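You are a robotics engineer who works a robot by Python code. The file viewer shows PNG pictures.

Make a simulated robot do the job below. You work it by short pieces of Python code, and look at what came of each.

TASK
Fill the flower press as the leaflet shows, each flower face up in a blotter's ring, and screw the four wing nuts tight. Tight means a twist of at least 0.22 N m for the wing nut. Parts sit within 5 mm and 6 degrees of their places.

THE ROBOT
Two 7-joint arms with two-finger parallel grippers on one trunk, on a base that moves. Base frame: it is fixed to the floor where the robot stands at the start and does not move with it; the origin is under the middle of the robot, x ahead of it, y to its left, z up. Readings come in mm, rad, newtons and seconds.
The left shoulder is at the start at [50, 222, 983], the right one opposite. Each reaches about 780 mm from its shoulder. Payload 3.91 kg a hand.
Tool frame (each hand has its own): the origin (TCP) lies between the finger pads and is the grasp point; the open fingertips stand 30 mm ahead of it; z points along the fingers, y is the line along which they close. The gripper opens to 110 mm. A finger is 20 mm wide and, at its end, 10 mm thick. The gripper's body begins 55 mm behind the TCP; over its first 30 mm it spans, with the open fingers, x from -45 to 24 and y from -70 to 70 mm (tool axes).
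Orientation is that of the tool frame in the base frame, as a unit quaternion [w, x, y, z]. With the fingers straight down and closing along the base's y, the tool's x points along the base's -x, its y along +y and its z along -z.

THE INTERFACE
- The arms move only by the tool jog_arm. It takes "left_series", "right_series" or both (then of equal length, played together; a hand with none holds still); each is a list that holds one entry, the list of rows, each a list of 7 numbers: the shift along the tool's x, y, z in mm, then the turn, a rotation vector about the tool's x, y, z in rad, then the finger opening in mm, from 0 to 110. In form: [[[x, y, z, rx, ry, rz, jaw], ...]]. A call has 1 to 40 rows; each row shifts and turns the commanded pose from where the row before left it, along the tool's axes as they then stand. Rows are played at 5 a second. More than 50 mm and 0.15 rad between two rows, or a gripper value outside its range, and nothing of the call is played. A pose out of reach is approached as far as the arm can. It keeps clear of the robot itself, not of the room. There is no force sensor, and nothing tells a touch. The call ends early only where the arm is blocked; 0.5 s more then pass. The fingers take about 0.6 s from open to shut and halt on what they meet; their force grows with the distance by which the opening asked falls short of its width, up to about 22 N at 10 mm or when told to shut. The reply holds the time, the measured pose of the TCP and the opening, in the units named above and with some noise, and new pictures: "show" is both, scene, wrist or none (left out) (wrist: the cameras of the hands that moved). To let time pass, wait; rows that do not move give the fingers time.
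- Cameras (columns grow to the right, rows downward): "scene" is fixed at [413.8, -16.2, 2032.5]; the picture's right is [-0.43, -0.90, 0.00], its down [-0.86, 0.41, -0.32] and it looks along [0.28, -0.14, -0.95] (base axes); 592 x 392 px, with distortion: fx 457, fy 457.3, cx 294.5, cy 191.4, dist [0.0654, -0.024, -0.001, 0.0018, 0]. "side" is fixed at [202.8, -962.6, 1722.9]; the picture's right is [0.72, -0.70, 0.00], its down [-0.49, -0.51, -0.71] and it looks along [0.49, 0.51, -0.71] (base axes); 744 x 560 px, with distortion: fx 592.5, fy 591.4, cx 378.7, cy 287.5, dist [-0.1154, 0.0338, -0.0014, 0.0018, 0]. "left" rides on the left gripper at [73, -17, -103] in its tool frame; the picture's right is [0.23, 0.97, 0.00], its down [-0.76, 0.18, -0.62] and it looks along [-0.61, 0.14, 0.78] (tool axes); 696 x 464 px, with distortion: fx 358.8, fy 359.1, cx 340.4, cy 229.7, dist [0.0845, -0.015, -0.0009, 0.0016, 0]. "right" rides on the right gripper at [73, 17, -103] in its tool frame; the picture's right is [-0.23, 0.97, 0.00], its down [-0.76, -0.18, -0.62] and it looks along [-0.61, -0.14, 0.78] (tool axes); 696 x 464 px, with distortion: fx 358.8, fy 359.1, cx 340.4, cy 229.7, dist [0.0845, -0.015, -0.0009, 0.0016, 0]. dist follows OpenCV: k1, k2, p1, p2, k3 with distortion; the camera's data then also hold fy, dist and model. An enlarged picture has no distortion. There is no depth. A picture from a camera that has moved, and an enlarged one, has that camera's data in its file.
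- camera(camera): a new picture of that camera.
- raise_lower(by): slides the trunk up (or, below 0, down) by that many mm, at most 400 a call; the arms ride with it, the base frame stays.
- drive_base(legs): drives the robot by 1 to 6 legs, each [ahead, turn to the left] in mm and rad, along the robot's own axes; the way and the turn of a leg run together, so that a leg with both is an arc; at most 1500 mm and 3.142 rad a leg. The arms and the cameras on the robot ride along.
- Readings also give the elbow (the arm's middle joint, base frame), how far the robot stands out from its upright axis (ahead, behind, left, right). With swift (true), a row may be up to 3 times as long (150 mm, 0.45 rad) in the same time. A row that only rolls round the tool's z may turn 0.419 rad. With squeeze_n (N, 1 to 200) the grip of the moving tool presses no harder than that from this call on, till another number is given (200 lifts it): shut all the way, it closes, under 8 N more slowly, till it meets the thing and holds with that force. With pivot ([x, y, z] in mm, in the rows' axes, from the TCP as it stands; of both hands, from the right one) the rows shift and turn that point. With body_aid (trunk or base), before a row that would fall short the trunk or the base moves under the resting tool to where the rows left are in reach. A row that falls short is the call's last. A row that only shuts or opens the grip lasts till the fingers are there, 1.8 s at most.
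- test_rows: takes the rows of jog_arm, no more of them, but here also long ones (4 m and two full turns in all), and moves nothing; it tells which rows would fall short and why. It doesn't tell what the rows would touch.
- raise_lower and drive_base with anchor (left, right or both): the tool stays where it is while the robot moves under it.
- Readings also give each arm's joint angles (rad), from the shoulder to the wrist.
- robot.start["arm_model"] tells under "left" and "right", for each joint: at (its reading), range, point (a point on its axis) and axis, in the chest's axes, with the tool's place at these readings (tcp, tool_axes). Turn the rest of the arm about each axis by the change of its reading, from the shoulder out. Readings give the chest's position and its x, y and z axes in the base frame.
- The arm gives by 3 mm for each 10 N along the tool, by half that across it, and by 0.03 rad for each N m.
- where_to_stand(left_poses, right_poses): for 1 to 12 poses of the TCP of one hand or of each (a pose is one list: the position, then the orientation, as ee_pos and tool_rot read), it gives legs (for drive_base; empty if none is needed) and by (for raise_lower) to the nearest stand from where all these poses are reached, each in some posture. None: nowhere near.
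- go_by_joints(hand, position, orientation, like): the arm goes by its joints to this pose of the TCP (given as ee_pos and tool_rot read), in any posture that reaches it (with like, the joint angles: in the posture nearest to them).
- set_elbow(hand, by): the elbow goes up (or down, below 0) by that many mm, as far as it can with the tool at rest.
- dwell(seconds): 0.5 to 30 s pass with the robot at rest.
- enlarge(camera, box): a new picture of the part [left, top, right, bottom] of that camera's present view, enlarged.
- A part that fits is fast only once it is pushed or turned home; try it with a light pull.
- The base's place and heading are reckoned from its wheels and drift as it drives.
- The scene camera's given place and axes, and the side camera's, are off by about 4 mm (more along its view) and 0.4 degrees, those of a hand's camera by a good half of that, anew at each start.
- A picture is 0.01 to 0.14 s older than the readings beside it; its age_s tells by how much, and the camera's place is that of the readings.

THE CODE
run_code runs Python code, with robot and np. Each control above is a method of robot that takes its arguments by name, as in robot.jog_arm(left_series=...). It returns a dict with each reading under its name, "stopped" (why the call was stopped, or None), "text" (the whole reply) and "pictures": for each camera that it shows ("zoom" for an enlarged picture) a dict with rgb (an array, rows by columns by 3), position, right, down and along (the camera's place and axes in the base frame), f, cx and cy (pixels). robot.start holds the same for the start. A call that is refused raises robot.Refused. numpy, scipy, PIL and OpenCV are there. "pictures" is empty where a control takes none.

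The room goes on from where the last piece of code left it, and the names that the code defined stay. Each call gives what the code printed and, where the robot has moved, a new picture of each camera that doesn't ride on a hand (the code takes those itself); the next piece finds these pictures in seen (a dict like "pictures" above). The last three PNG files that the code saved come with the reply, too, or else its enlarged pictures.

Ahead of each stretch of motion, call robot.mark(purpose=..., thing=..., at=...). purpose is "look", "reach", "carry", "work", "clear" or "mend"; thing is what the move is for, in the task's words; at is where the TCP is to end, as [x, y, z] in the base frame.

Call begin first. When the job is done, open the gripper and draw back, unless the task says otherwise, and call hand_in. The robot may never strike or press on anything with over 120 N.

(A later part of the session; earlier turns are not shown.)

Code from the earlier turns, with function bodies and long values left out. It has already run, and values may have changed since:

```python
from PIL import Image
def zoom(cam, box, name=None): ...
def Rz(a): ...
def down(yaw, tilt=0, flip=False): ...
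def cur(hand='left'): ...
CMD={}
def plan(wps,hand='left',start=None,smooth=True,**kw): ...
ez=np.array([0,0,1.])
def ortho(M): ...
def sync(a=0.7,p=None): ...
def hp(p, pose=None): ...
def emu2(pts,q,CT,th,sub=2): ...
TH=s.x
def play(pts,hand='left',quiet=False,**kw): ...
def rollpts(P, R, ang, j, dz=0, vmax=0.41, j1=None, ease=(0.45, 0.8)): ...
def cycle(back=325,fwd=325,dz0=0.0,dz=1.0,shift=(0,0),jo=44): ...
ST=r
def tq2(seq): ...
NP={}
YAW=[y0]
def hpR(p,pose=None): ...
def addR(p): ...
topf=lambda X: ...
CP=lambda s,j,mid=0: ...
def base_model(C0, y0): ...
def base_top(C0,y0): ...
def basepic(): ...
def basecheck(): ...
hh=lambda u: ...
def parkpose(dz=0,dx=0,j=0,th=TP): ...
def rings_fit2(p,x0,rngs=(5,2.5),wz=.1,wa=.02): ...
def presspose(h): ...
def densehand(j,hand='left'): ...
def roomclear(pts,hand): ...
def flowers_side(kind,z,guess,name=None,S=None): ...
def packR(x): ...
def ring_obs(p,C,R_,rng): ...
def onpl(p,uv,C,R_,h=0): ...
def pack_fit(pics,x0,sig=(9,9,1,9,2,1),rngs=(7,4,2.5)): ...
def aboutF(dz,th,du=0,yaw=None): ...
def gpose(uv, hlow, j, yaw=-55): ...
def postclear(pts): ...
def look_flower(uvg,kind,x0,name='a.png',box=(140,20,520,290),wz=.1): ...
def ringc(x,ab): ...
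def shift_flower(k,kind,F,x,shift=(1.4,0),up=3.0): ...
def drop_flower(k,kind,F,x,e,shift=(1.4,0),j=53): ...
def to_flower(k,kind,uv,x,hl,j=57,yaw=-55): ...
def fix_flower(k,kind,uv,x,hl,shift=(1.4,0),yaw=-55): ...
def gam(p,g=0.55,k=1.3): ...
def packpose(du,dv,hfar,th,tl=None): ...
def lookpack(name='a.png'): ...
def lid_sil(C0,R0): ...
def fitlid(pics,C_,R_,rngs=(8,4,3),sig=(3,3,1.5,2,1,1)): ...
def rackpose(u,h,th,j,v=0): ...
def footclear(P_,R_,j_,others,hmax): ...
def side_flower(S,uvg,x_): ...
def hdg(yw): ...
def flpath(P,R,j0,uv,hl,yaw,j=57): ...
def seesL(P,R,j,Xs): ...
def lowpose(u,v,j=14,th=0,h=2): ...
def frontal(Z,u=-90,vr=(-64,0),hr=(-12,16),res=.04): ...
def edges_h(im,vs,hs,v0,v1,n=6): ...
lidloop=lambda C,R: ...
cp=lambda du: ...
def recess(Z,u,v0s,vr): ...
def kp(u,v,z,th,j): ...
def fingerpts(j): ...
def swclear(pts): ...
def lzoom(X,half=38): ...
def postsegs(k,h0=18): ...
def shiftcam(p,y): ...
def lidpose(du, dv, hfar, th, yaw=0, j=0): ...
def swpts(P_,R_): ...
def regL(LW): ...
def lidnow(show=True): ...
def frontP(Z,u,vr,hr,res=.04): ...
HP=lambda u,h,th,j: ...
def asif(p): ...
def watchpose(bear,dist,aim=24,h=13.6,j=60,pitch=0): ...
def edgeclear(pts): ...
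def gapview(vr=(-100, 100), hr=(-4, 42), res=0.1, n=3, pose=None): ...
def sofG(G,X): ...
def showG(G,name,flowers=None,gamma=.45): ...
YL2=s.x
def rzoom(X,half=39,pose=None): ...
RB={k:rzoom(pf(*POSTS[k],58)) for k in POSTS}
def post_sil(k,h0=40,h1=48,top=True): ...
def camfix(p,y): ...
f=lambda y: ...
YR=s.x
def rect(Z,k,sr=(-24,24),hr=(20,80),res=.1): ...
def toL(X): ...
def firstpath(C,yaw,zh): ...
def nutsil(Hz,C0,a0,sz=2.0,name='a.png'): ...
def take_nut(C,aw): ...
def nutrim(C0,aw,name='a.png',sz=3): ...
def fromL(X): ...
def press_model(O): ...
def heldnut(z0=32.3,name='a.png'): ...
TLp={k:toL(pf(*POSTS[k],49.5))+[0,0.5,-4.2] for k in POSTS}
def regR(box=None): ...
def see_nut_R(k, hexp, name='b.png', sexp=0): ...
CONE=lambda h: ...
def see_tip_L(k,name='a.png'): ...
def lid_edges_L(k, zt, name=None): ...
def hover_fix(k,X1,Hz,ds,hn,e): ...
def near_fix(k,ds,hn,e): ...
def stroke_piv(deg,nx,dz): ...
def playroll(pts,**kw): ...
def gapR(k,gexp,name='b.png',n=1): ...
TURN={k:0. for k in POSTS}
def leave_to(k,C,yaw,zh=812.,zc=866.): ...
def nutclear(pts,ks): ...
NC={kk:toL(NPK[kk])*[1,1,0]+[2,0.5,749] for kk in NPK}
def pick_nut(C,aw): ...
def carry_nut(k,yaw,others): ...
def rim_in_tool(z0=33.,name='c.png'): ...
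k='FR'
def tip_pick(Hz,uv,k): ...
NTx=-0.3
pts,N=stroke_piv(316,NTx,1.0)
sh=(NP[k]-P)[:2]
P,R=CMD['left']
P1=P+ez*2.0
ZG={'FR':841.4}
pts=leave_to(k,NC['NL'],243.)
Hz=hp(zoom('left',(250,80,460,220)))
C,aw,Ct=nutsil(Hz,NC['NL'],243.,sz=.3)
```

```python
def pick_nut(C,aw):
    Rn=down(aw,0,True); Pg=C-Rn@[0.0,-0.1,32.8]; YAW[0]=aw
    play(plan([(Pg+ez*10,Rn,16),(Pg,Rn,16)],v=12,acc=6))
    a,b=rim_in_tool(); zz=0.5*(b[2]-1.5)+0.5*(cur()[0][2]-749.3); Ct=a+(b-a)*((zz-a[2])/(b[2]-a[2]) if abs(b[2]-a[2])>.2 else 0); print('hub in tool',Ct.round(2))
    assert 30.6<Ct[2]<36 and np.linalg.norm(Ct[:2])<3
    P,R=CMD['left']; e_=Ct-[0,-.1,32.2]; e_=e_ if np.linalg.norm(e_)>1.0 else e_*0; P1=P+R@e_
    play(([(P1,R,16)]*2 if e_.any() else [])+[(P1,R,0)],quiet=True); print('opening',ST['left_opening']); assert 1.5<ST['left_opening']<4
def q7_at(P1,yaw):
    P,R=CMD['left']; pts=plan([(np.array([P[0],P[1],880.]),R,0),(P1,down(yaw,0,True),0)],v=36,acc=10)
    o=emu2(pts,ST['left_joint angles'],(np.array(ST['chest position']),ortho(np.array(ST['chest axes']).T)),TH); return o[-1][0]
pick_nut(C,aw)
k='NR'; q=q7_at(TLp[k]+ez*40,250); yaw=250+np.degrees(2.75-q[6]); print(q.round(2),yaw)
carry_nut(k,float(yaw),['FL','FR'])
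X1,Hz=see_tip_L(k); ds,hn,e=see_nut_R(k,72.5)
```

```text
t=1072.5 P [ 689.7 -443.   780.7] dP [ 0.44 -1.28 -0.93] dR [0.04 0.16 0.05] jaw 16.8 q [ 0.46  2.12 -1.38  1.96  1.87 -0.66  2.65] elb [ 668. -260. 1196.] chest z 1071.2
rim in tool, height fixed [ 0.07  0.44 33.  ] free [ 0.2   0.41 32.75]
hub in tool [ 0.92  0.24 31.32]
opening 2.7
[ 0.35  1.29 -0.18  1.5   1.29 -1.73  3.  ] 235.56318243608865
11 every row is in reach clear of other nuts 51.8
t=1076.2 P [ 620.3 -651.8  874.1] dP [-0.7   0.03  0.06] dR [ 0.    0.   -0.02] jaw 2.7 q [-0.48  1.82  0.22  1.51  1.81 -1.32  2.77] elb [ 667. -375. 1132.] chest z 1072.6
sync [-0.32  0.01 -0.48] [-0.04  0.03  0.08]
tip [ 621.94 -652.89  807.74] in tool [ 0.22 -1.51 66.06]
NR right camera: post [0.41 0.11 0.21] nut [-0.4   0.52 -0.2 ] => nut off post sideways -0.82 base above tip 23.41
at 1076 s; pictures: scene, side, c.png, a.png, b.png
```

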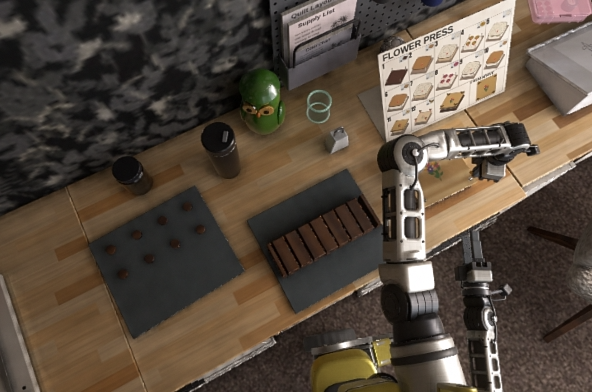

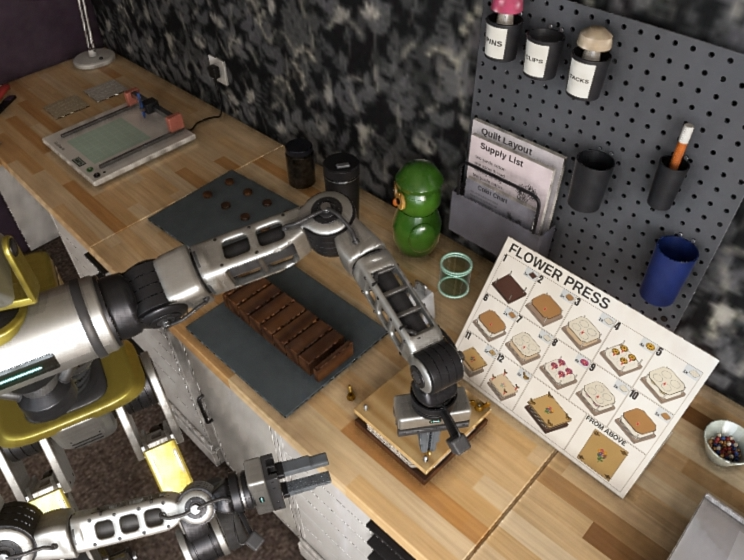

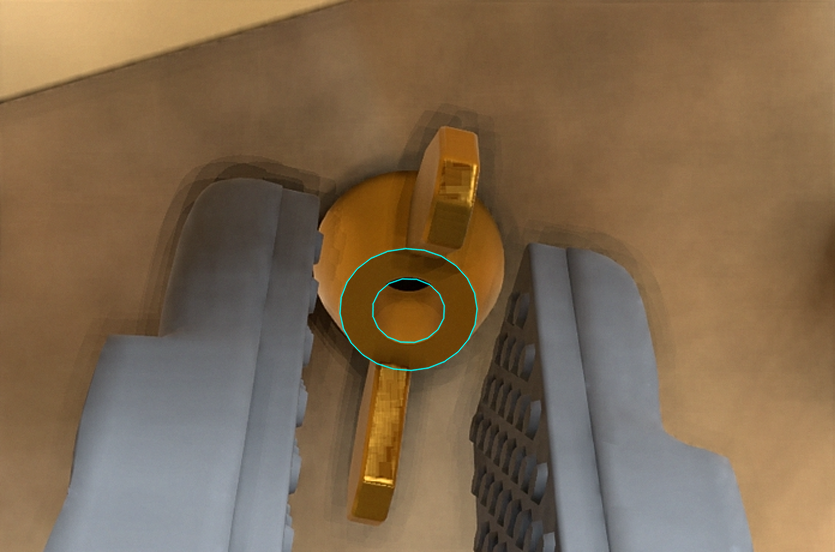

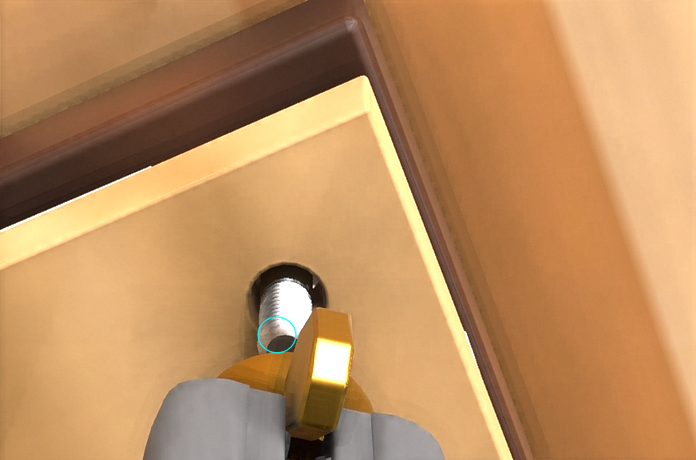

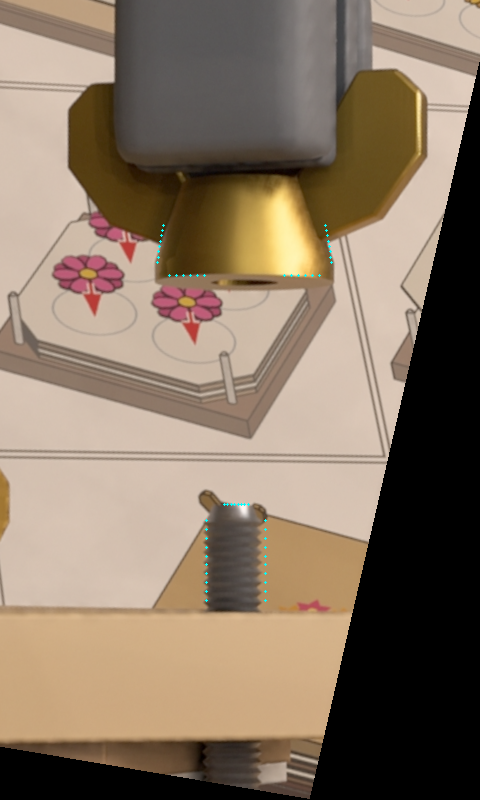

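```python
X1=tip_pick(Hz,(278,353),k); ds,hn=-1.05,71.9
d,NTx=hover_fix(k,X1,Hz,ds,hn,e); assert np.linalg.norm(d)<3.5
P,R=CMD['left']; gap=hn-49.6
play(plan([(P+d*.9-ez*gap*.45,R,0),(P+d-ez*(gap-2.6),R,0)],v=9,acc=4))
ds,hn,e=see_nut_R(k,51.9); d,NTx=near_fix(k,ds,hn,e)
```

```text
tip in tool [-1.61 -1.04 65.7 ] move [1.57 0.63 0.  ] nut x in tool -0.2 edge offset [ 2.08 -0.25  0.  ]
t=1077.4 P [ 621.3 -649.6  854. ] dP [-1.11  1.6  -0.1 ] dR [ 0.02 -0.02 -0.06] jaw 2.7 q [-0.53  1.81  0.21  1.51  1.81 -1.26  2.77] elb [ 663. -377. 1127.] chest z 1072.6
NR right camera: post [ 0.28 -0.02  0.22] nut [1.44 1.01 0.  ] => nut off post sideways 1.16 base above tip 3.43
tip in tool [ 0.62 -0.28 46.73] move [-0.51 -1.06  0.  ] nut x in tool -0.54
at 1077 s; pictures: scene, side, c.png, b.png, a.png
```

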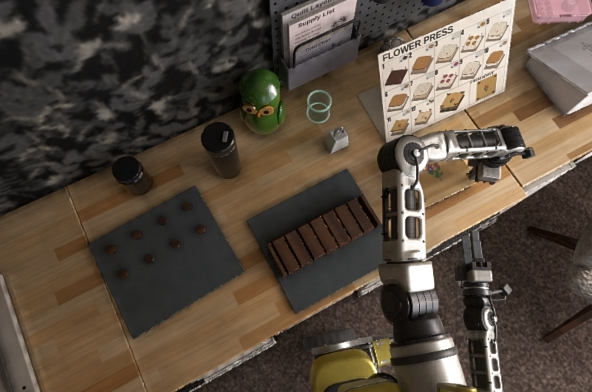

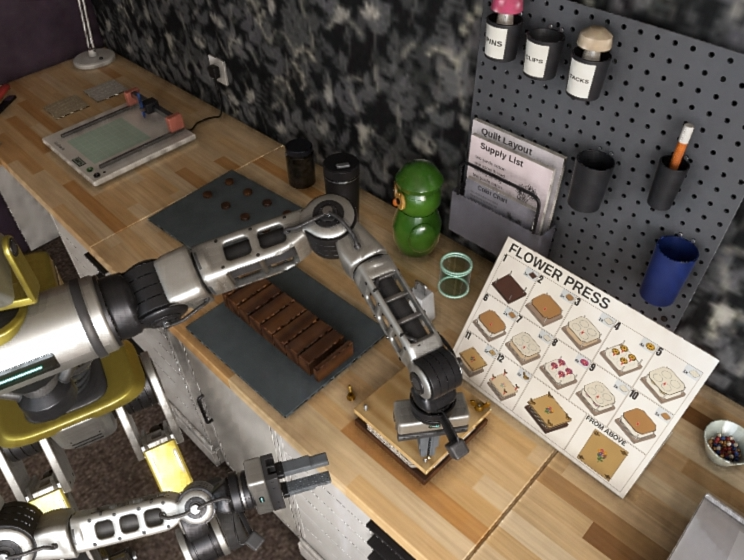

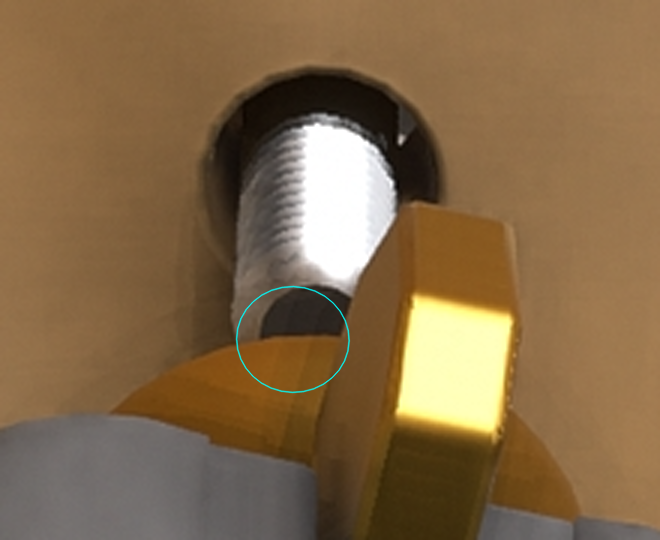

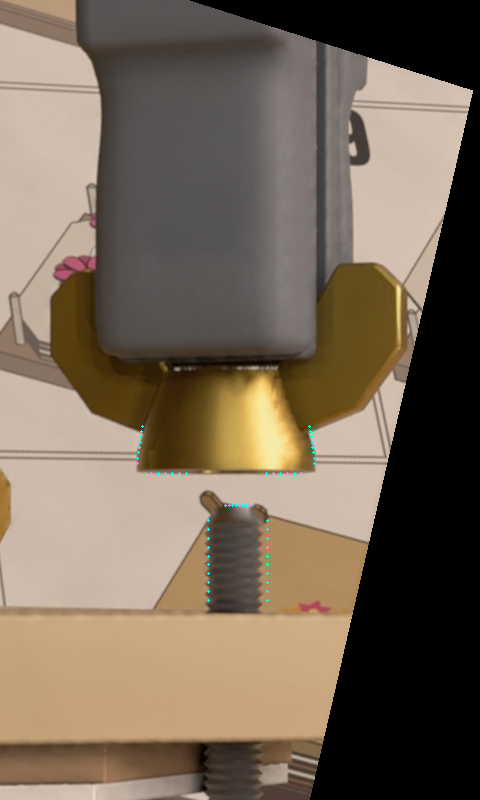

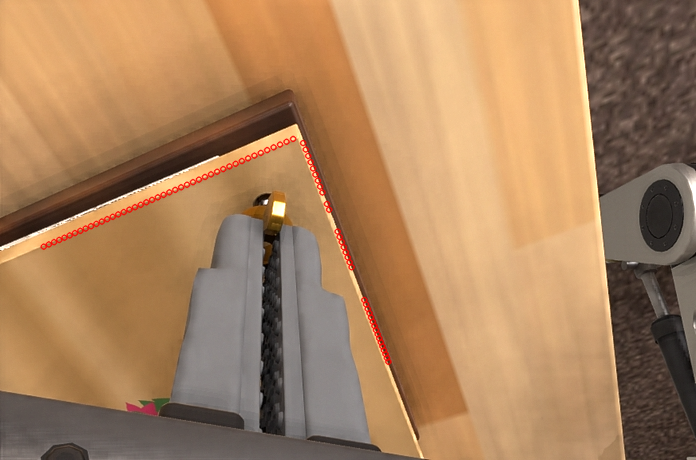

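```python
def solve_d(ds,dy,e):
    P,R=CMD['left']; eL=Rz(-YL2[3])@e; d=np.linalg.solve(np.array([eL[:2],R[:2,1]]),[-ds,dy]); return np.array([*d,0])
def slide_on(d,gap,depth=8.0):
    P,R=CMD['left']; T=gap+depth
    play([(P+d*.7-ez*.8,R,0),(P+d-ez*min(2,gap-.4),R,0)]+[(P+d-ez*z_,R,0) for z_ in(gap+1,gap+3.2,gap+5.4,gap+7,T)])
d=solve_d(0.8,0.45,e); print(d)
slide_on(d,3.3); g=gapR(k,3,'a.png')
```

```text
[-0.93 -0.56  0.  ]
t=1079.0 P [ 622.1 -651.8  844.1] dP [ 0.62 -0.04  1.3 ] dR [ 0.12  0.04 -0.06] jaw 2.7 q [-0.59  1.83  0.23  1.5   1.83 -1.22  2.77] elb [ 662. -384. 1128.] chest z 1072.7
NR 0.0 [(42.35, 12.4), (38.72, 10.5), (38.13, 44.2), (25.77, 39.3), (24.12, 16.8)]
at 1079 s; pictures: scene, side, a.png
```

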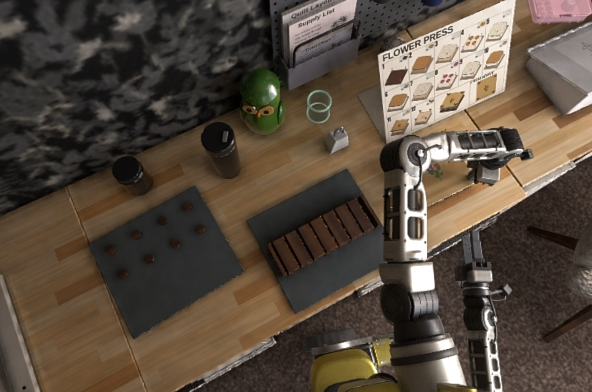

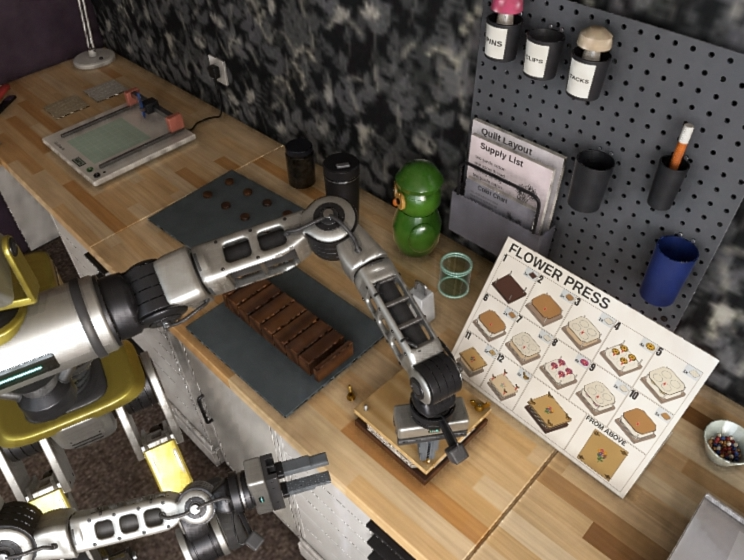

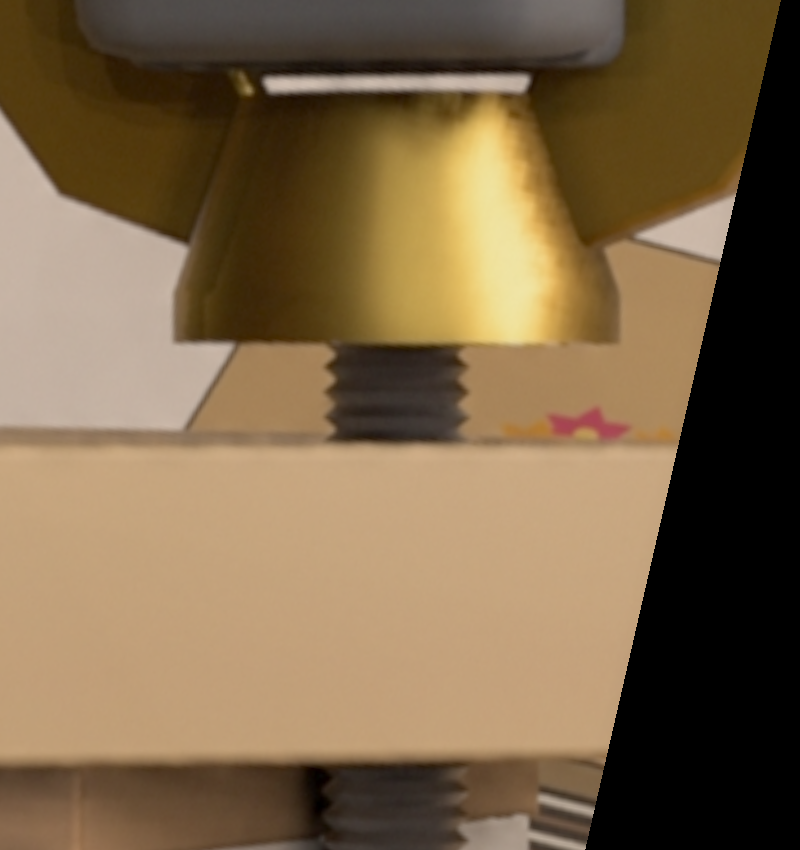

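```python
pts,N=stroke_piv(319,-0.4,1.4); print(tq2(pts)); NP[k]=N*[1,1,0]
playroll(pts); YAW[0]-=319; TURN[k]+=319
gapR(k,2.4,'a.png')
P,R=CMD['left']; sh=(NP[k]-P)[:2]
pts=cycle(shift=sh,dz0=-1.0,fwd=0)[:-1]; print(tq2(pts)); playroll(pts); YAW[0]+=325
gapR(k,2.4,'b.png')
```

```text
every row is in reach
t=1082.7 P [ 620.7 -652.7  843.6] dP [-1.03 -0.81  2.2 ] dR [0.34 0.   0.21] jaw 2.7 q [-0.73  1.76  0.44  1.49  1.74 -1.3  -2.78] elb [ 669. -379. 1109.] chest z 1073.3
NR 319.0 [(45.56, 8.8), (41.19, 11.9), (38.53, 13.2), (37.91, 47.3), (25.54, 39.8)]
every row is in reach
t=1086.7 P [ 620.8 -651.9  841.5] dP [-0.99 -0.42 -0.9 ] dR [-0.02 -0.17  0.15] jaw 44.5 q [-0.59  1.83  0.23  1.5   1.83 -1.21  2.88] elb [ 663. -384. 1129.] chest z 1072.0
NR 319.0 [(41.79, 20.5), (39.05, 15.9), (38.49, 38.4), (26.13, 38.7), (24.32, 17.1)]
at 1087 s; pictures: scene, side, a.png, b.png
```

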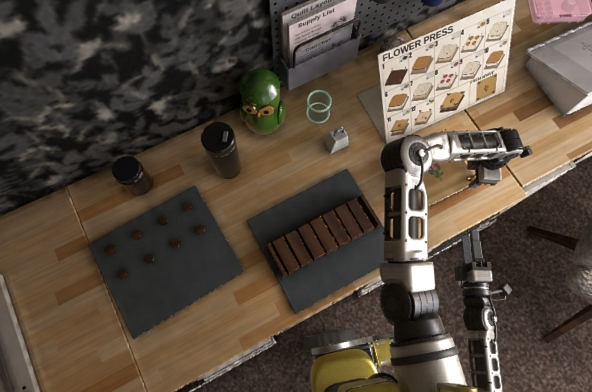

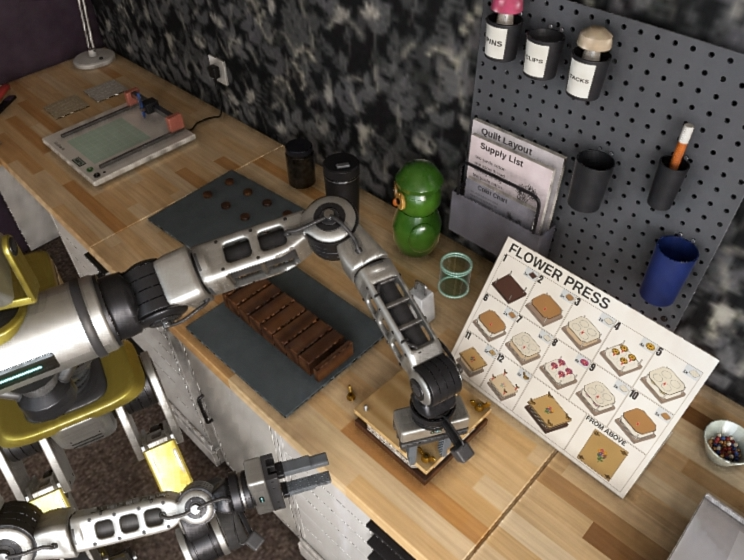

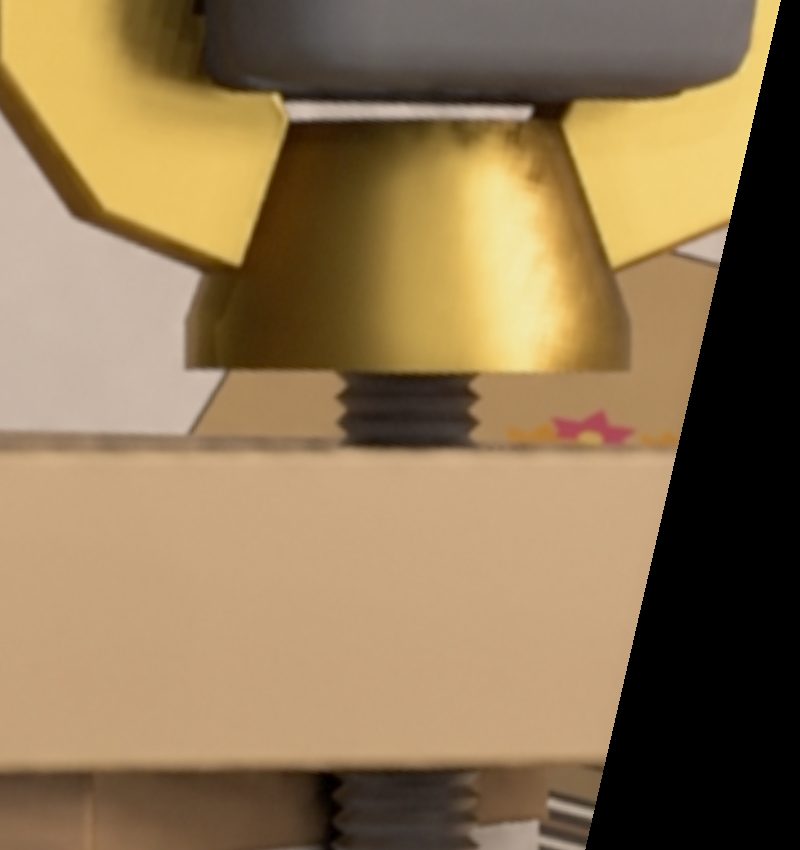

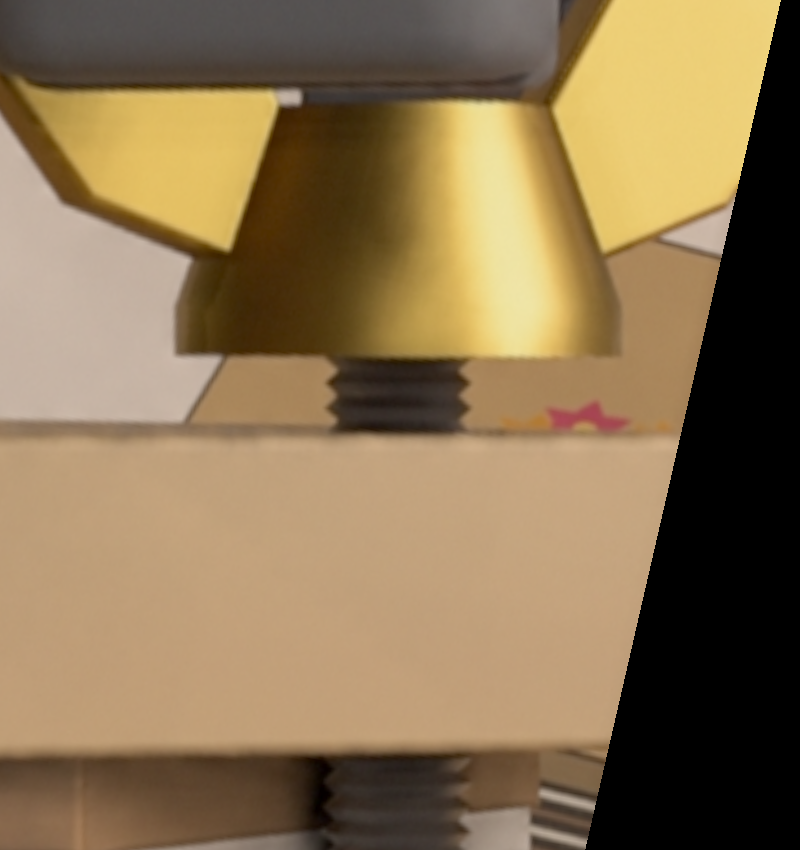

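```python
def gapval(k,name=None):
    Z=camfix(hpR(zoom('right',RB[k])),YR); im,ss,hs=rect(Z,k,(-16,16),(22,56),res=.04)
    if name: Image.fromarray(np.clip(255*(im/255.)**.7,0,255).astype(np.uint8)).save(name)
    return im,ss,hs
P,R=CMD['left']; P1=P+ez*1.6
pts=[(P1,R,38),(P1,R,0)]+rollpts(P1,R,np.radians(325),0,dz=0.9); playroll(pts); YAW[0]-=325; TURN[k]+=360
g=gapR(k,2.3,'a.png'); assert ST['left_opening']<4
```

```text
t=1090.9 P [ 621.7 -651.9  843.5] dP [-0.09 -0.42  0.4 ] dR [-0.06 -0.1  -0.12] jaw 2.6 q [-0.68  1.76  0.41  1.5   1.74 -1.3  -2.78] elb [ 667. -378. 1107.] chest z 1069.8
NR 679.0 [(40.77, 11.8), (39.01, 15.4), (38.5, 47.9), (26.12, 40.4), (24.27, 16.7)]
at 1091 s; pictures: scene, side, a.png
```

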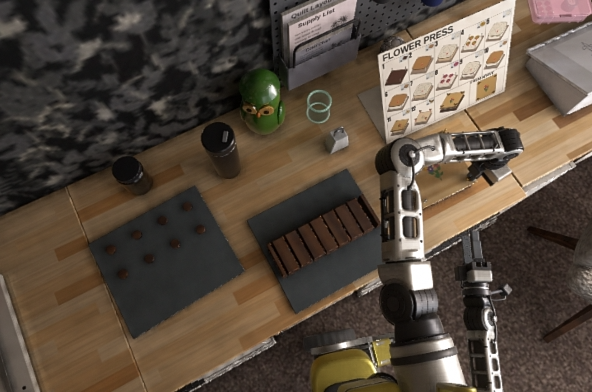

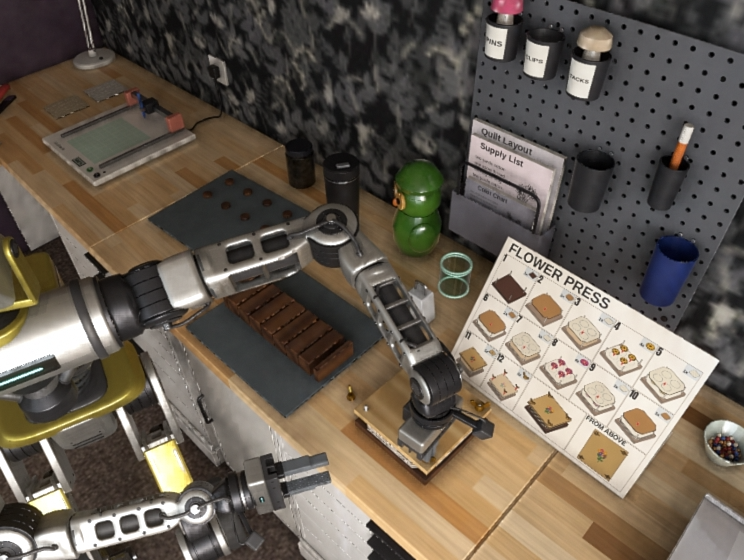

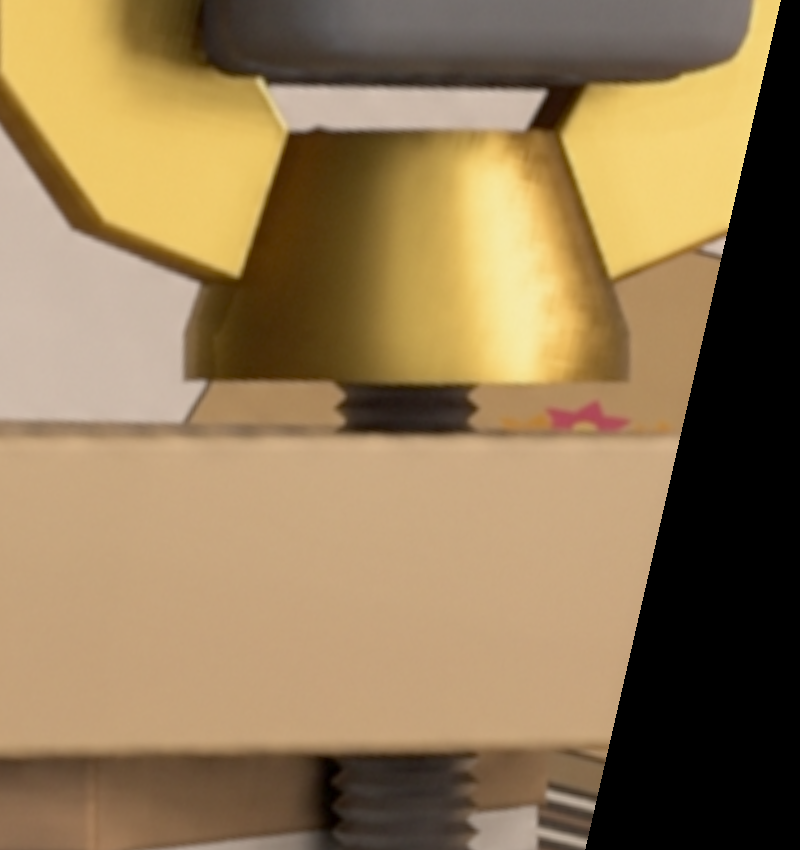

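```python
pts=cycle(dz0=0.3,dz=0.9); playroll(pts); TURN[k]+=360
g=gapR(k,1.3,'a.png'); assert ST['left_opening']<4
pts=cycle(fwd=145,dz0=0.1,dz=0.4); playroll(pts); TURN[k]+=180; YAW[0]+=180
g=gapR(k,.8,'b.png',n=2); print(YAW)
```

```text
t=1098.9 P [ 621.6 -651.8  841. ] dP [-0.19 -0.31 -0.9 ] dR [ 0.18 -0.01 -0.12] jaw 2.6 q [-0.68  1.76  0.4   1.5   1.75 -1.3  -2.79] elb [ 669. -377. 1107.] chest z 1068.2
NR 1039.0 [(39.54, 25.6), (38.82, 19.1), (38.35, 54.2), (25.96, 41.9), (24.13, 13.8)]
t=1105.3 P [ 621.6 -652.1  840.9] dP [-0.19 -0.61 -0.5 ] dR [-0.15  0.14 -0.12] jaw 2.6 q [-0.63  1.79  0.32  1.5   1.78 -1.26  0.35] elb [ 665. -381. 1113.] chest z 1070.3
NR 1219.0 [(43.9, 12.3), (39.32, 23.2), (38.73, 55.2), (26.36, 42.7), (24.34, 14.3)]
NR 1219.0 [(43.9, 12.1), (39.32, 23.1), (38.73, 55.2), (26.37, 42.9), (24.34, 14.1)]
[96.56318243608865]
at 1105 s; pictures: scene, side, a.png, b.png
```

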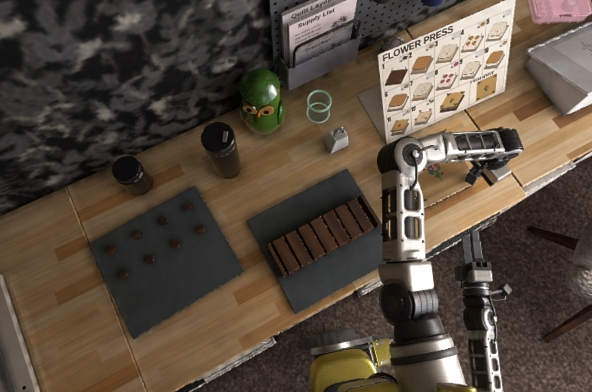

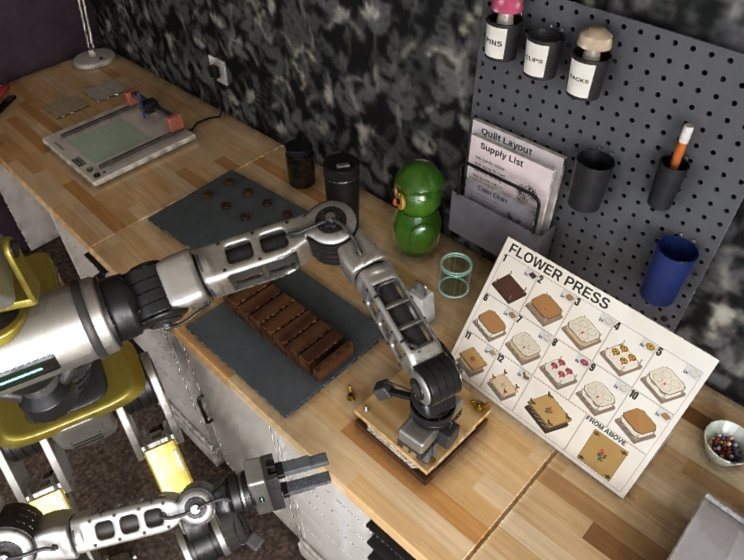

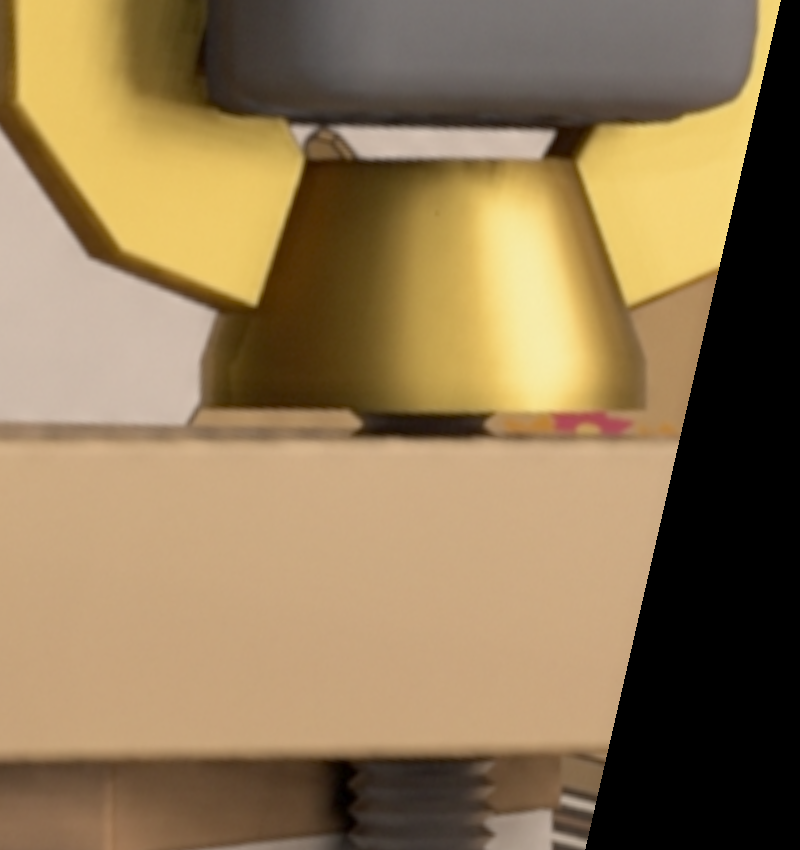

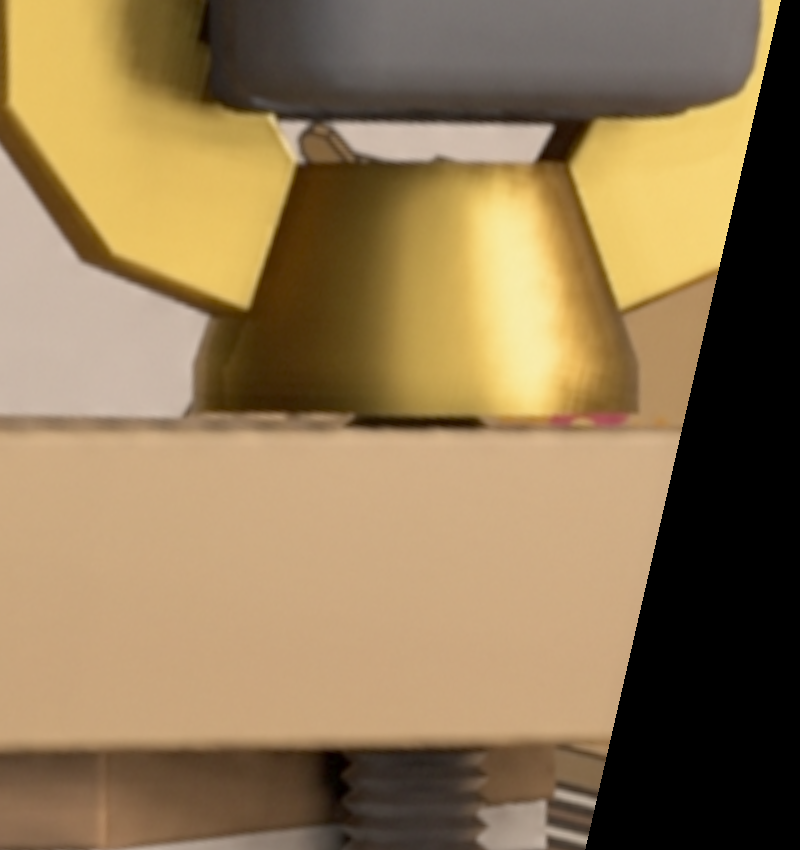

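```python
ZG['NR']=840.6; ZG['FL']=841.8
pts=leave_to(k,NC['NR'],236.); print(len(pts),tq2(pts),nutclear(pts[4:],['FL','FR','NR','NL']))
o=emu2(pts,ST['left_joint angles'],(np.array(ST['chest position']),ortho(np.array(ST['chest axes']).T)),TH); print(o[-1][0].round(2),o[-1][1].round())
assert 'every' in tq2(pts)
robot.mark(purpose='mend',thing='wing nut',at=[float(v) for v in NC['NR']+[0,0,32]])
play(pts,swift=True); YAW[0]=236.; sync(.6)
Hz=hp(zoom('left',(250,80,460,220))); C,aw,Ct=nutsil(Hz,NC['NR'],237.,sz=.3)
```

```text
12 every row is in reach 11.9
[-0.89  0.75  1.08  2.16  1.17 -1.84  2.62] [ 643. -156.  932.]
t=1108.5 P [ 641.9 -437.7  810.9] dP [-0.02 -1.08 -1.1 ] dR [0.   0.   0.05] jaw 16.0 q [-0.83  0.73  1.06  2.16  1.13 -1.88  2.6 ] elb [ 638. -162.  923.] chest z 1070.4
sync [ 1.01 -1.1  -1.21] [-0.06 -0.01  0.15]
nut [ 638.84 -433.29  748.84] wing 241.1 in tool [-1.29  5.31 62.43] cost 3573
at 1108 s; pictures: scene, side, a.png
```

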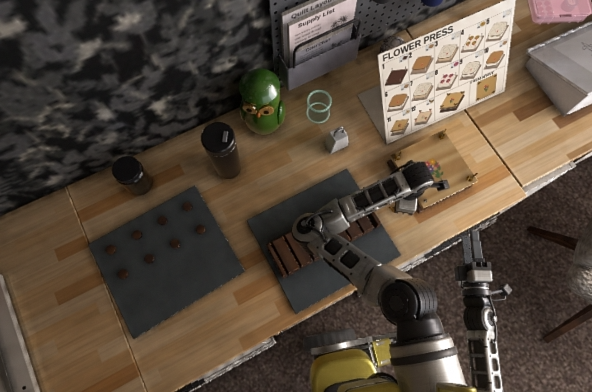

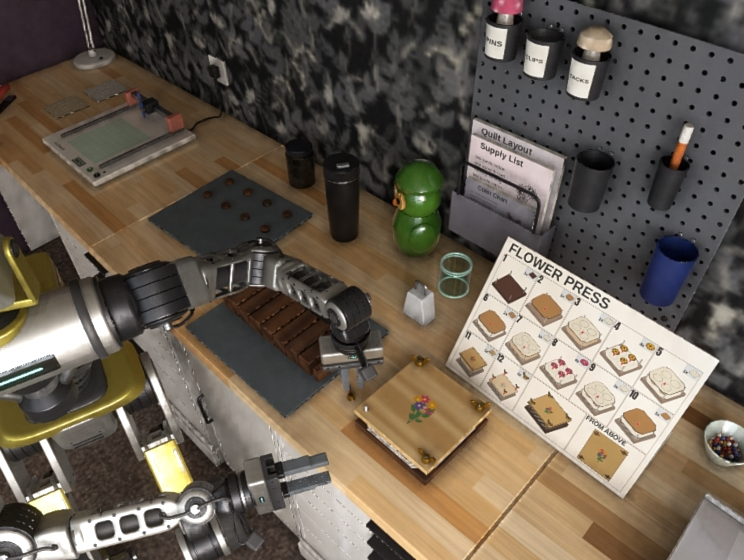

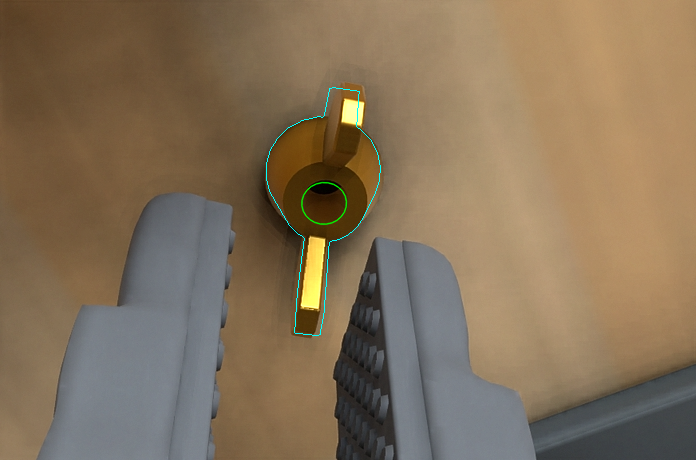

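```python
pick_nut(C,239.5)
k='NL'; q=q7_at(TLp[k]+ez*40,240); yaw=240+np.degrees(2.75-q[6]); print(q.round(2),yaw,ST['left_elbow'])
carry_nut(k,float(yaw),['FL','FR','NR'])
X1,Hz=see_tip_L(k); ds,hn,e=see_nut_R(k,72.5)
```

```text
t=1109.6 P [ 638. -433.  782.] dP [-0.76  0.24  0.36] dR [ 0.1   0.06 -0.32] jaw 16.0 q [-0.83  0.68  0.98  2.15  1.06 -1.82  2.63] elb [ 628. -150.  910.] chest z 1070.4
rim in tool, height fixed [ 0.38 -1.48 33.  ] free [ 0.12 -1.43 33.49]
hub in tool [ 0.74 -1.56 32.34]
opening 2.6
[-0.82  1.05  1.    2.08  1.31 -1.82  2.91] 230.8916683662443 [631.2, -153.4, 912.0]
8 every row is in reach clear of other nuts 100.9
t=1112.7 P [ 615.3 -504.4  873.6] dP [-1.04 -0.49 -0.44] dR [-0.1  -0.05 -0.22] jaw 2.6 q [-0.79  1.07  1.05  2.09  1.35 -1.91  2.77] elb [ 681. -240.  974.] chest z 1070.5
sync [-0.79 -0.25  0.09] [-0.16 -0.05 -0.16]
tip [ 616.85 -504.49  807.74] in tool [-0.28 -0.91 66.35]
NL right camera: post [-0.93  0.21  0.02] nut [-0.34 -0.52  0.15] => nut off post sideways 0.59 base above tip 22.27
at 1113 s; pictures: scene, side, c.png, a.png, b.png
```

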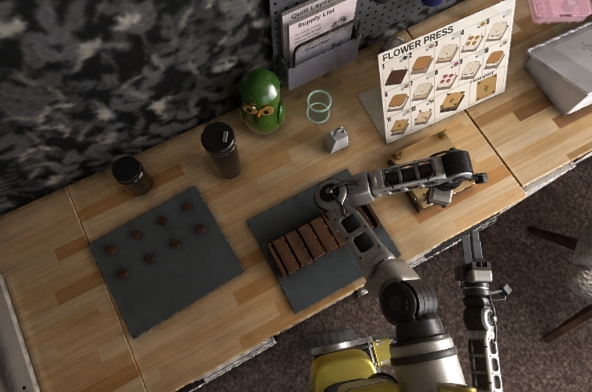

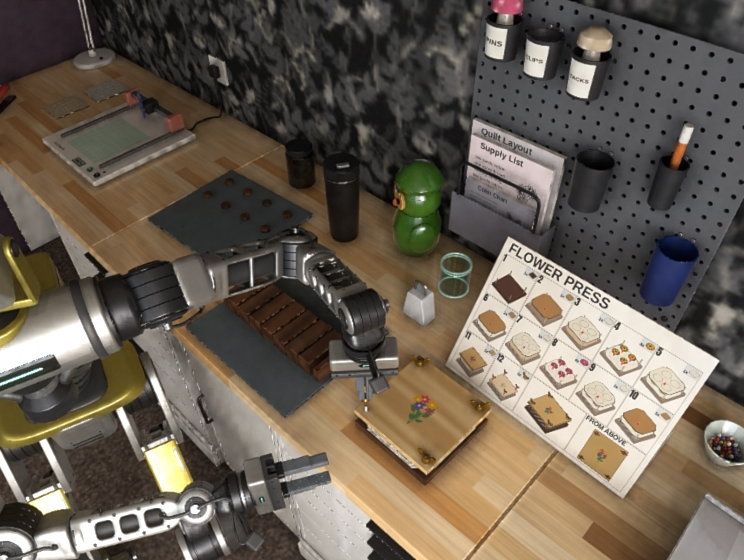

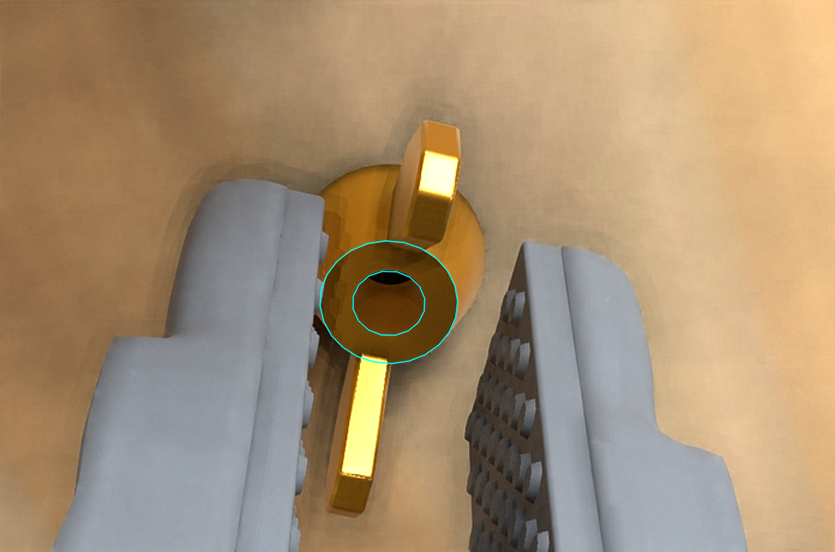

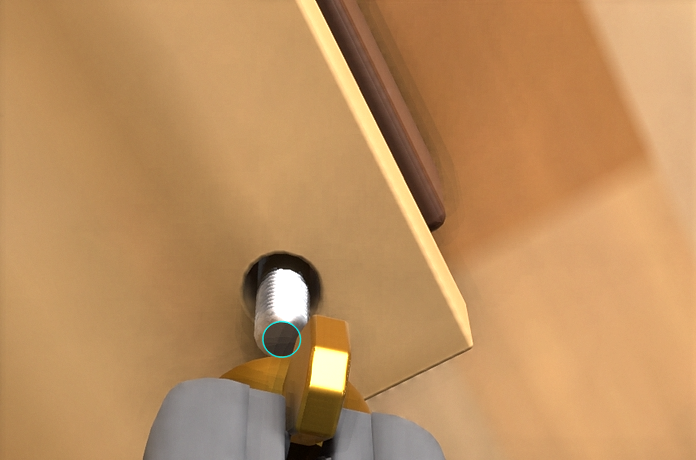

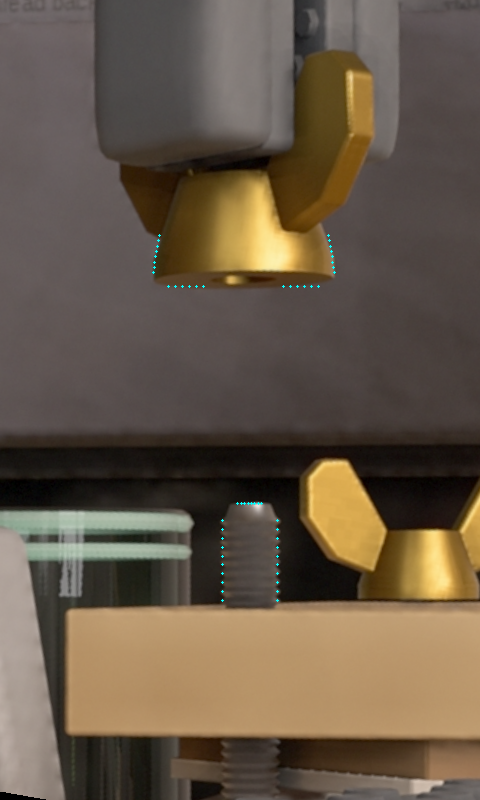

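```python
d,NTx=hover_fix(k,X1,Hz,ds,hn,e)
P,R=CMD['left']; t=R.T@(TLp[k]-P); d2=R@[t[0]-0.0,t[1]+.1,0]; print(d,d2); d=(d+d2)/2; assert np.linalg.norm(d)<3
gap=hn-49.5
play(plan([(P+d*.9-ez*gap*.45,R,0),(P+d-ez*(gap-2.2),R,0)],v=9,acc=4))
ds,hn,e=see_nut_R(k,51.9); d,NTx=near_fix(k,ds,hn,e)
```

```text
tip in tool [ 0.06 -0.97 65.57] move [ 0.77 -0.44  0.  ] nut x in tool 0.21 edge offset [1.57 0.11 0.  ]
[ 0.77 -0.44  0.  ] [ 0.64 -0.6   0.  ]
t=1113.8 P [ 618.3 -503.8  856. ] dP [1.65 0.75 1.98] dR [-0.02 -0.03  0.01] jaw 2.6 q [-0.82  1.05  1.02  2.08  1.32 -1.84  2.75] elb [ 677. -231.  972.] chest z 1070.4
NL right camera: post [-0.95  0.12  0.01] nut [-0.99  1.07  0.17] => nut off post sideways -0.05 base above tip 3.35
tip in tool [ 0.97  0.6  46.65] move [-1.05 -0.18  0.  ] nut x in tool 0.17
at 1114 s; pictures: scene, side, b.png, a.png
```

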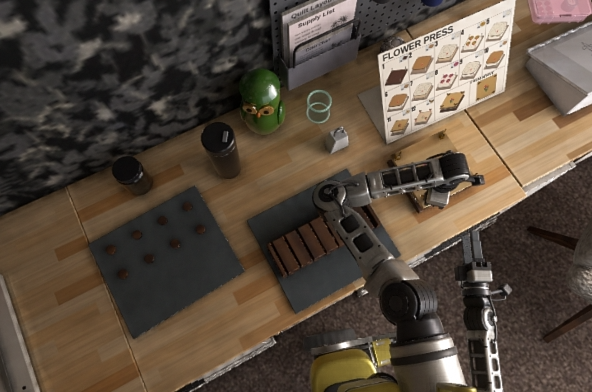

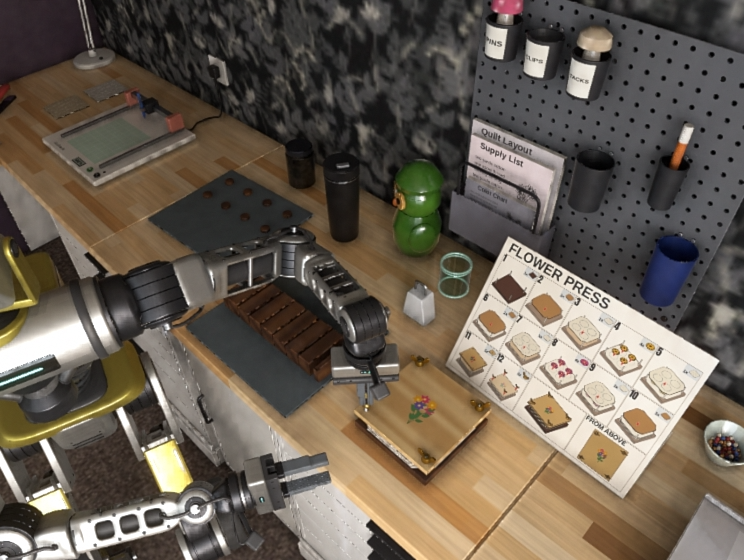

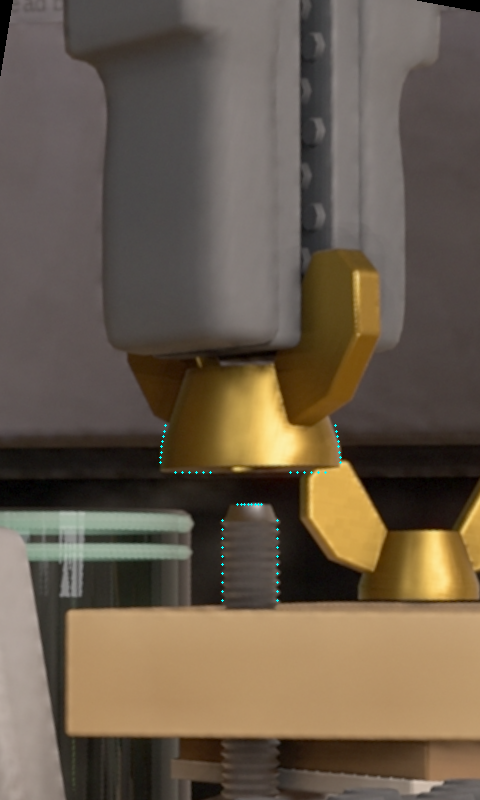

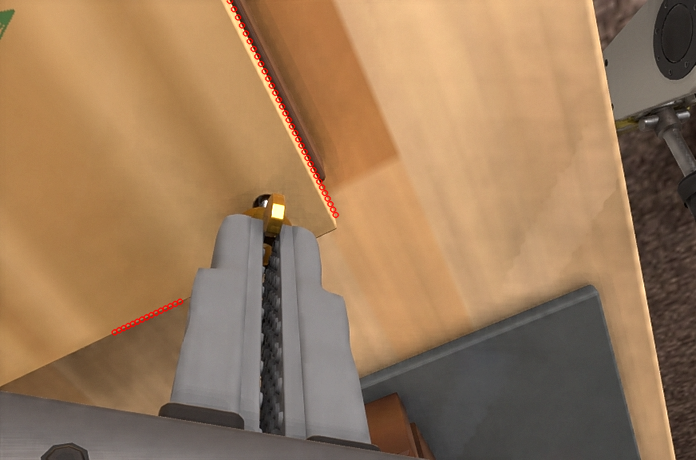

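```python
d=np.array([-.85,-.15,0]); slide_on(d,3.4); g=gapR(k,3,'a.png')
```

```text
t=1115.3 P [ 614.5 -503.6  846.2] dP [-1.3   1.1   3.58] dR [-0.08 -0.18 -0.14] jaw 2.6 q [-0.82  1.05  0.99  2.08  1.3  -1.81  2.75] elb [ 679. -232.  971.] chest z 1070.6
NL 0.0 [(43.7, 6.2), (42.98, 43.2), (39.55, 21.3), (38.72, 33.4), (26.17, 34.5)]
at 1115 s; pictures: scene, side, a.png
```

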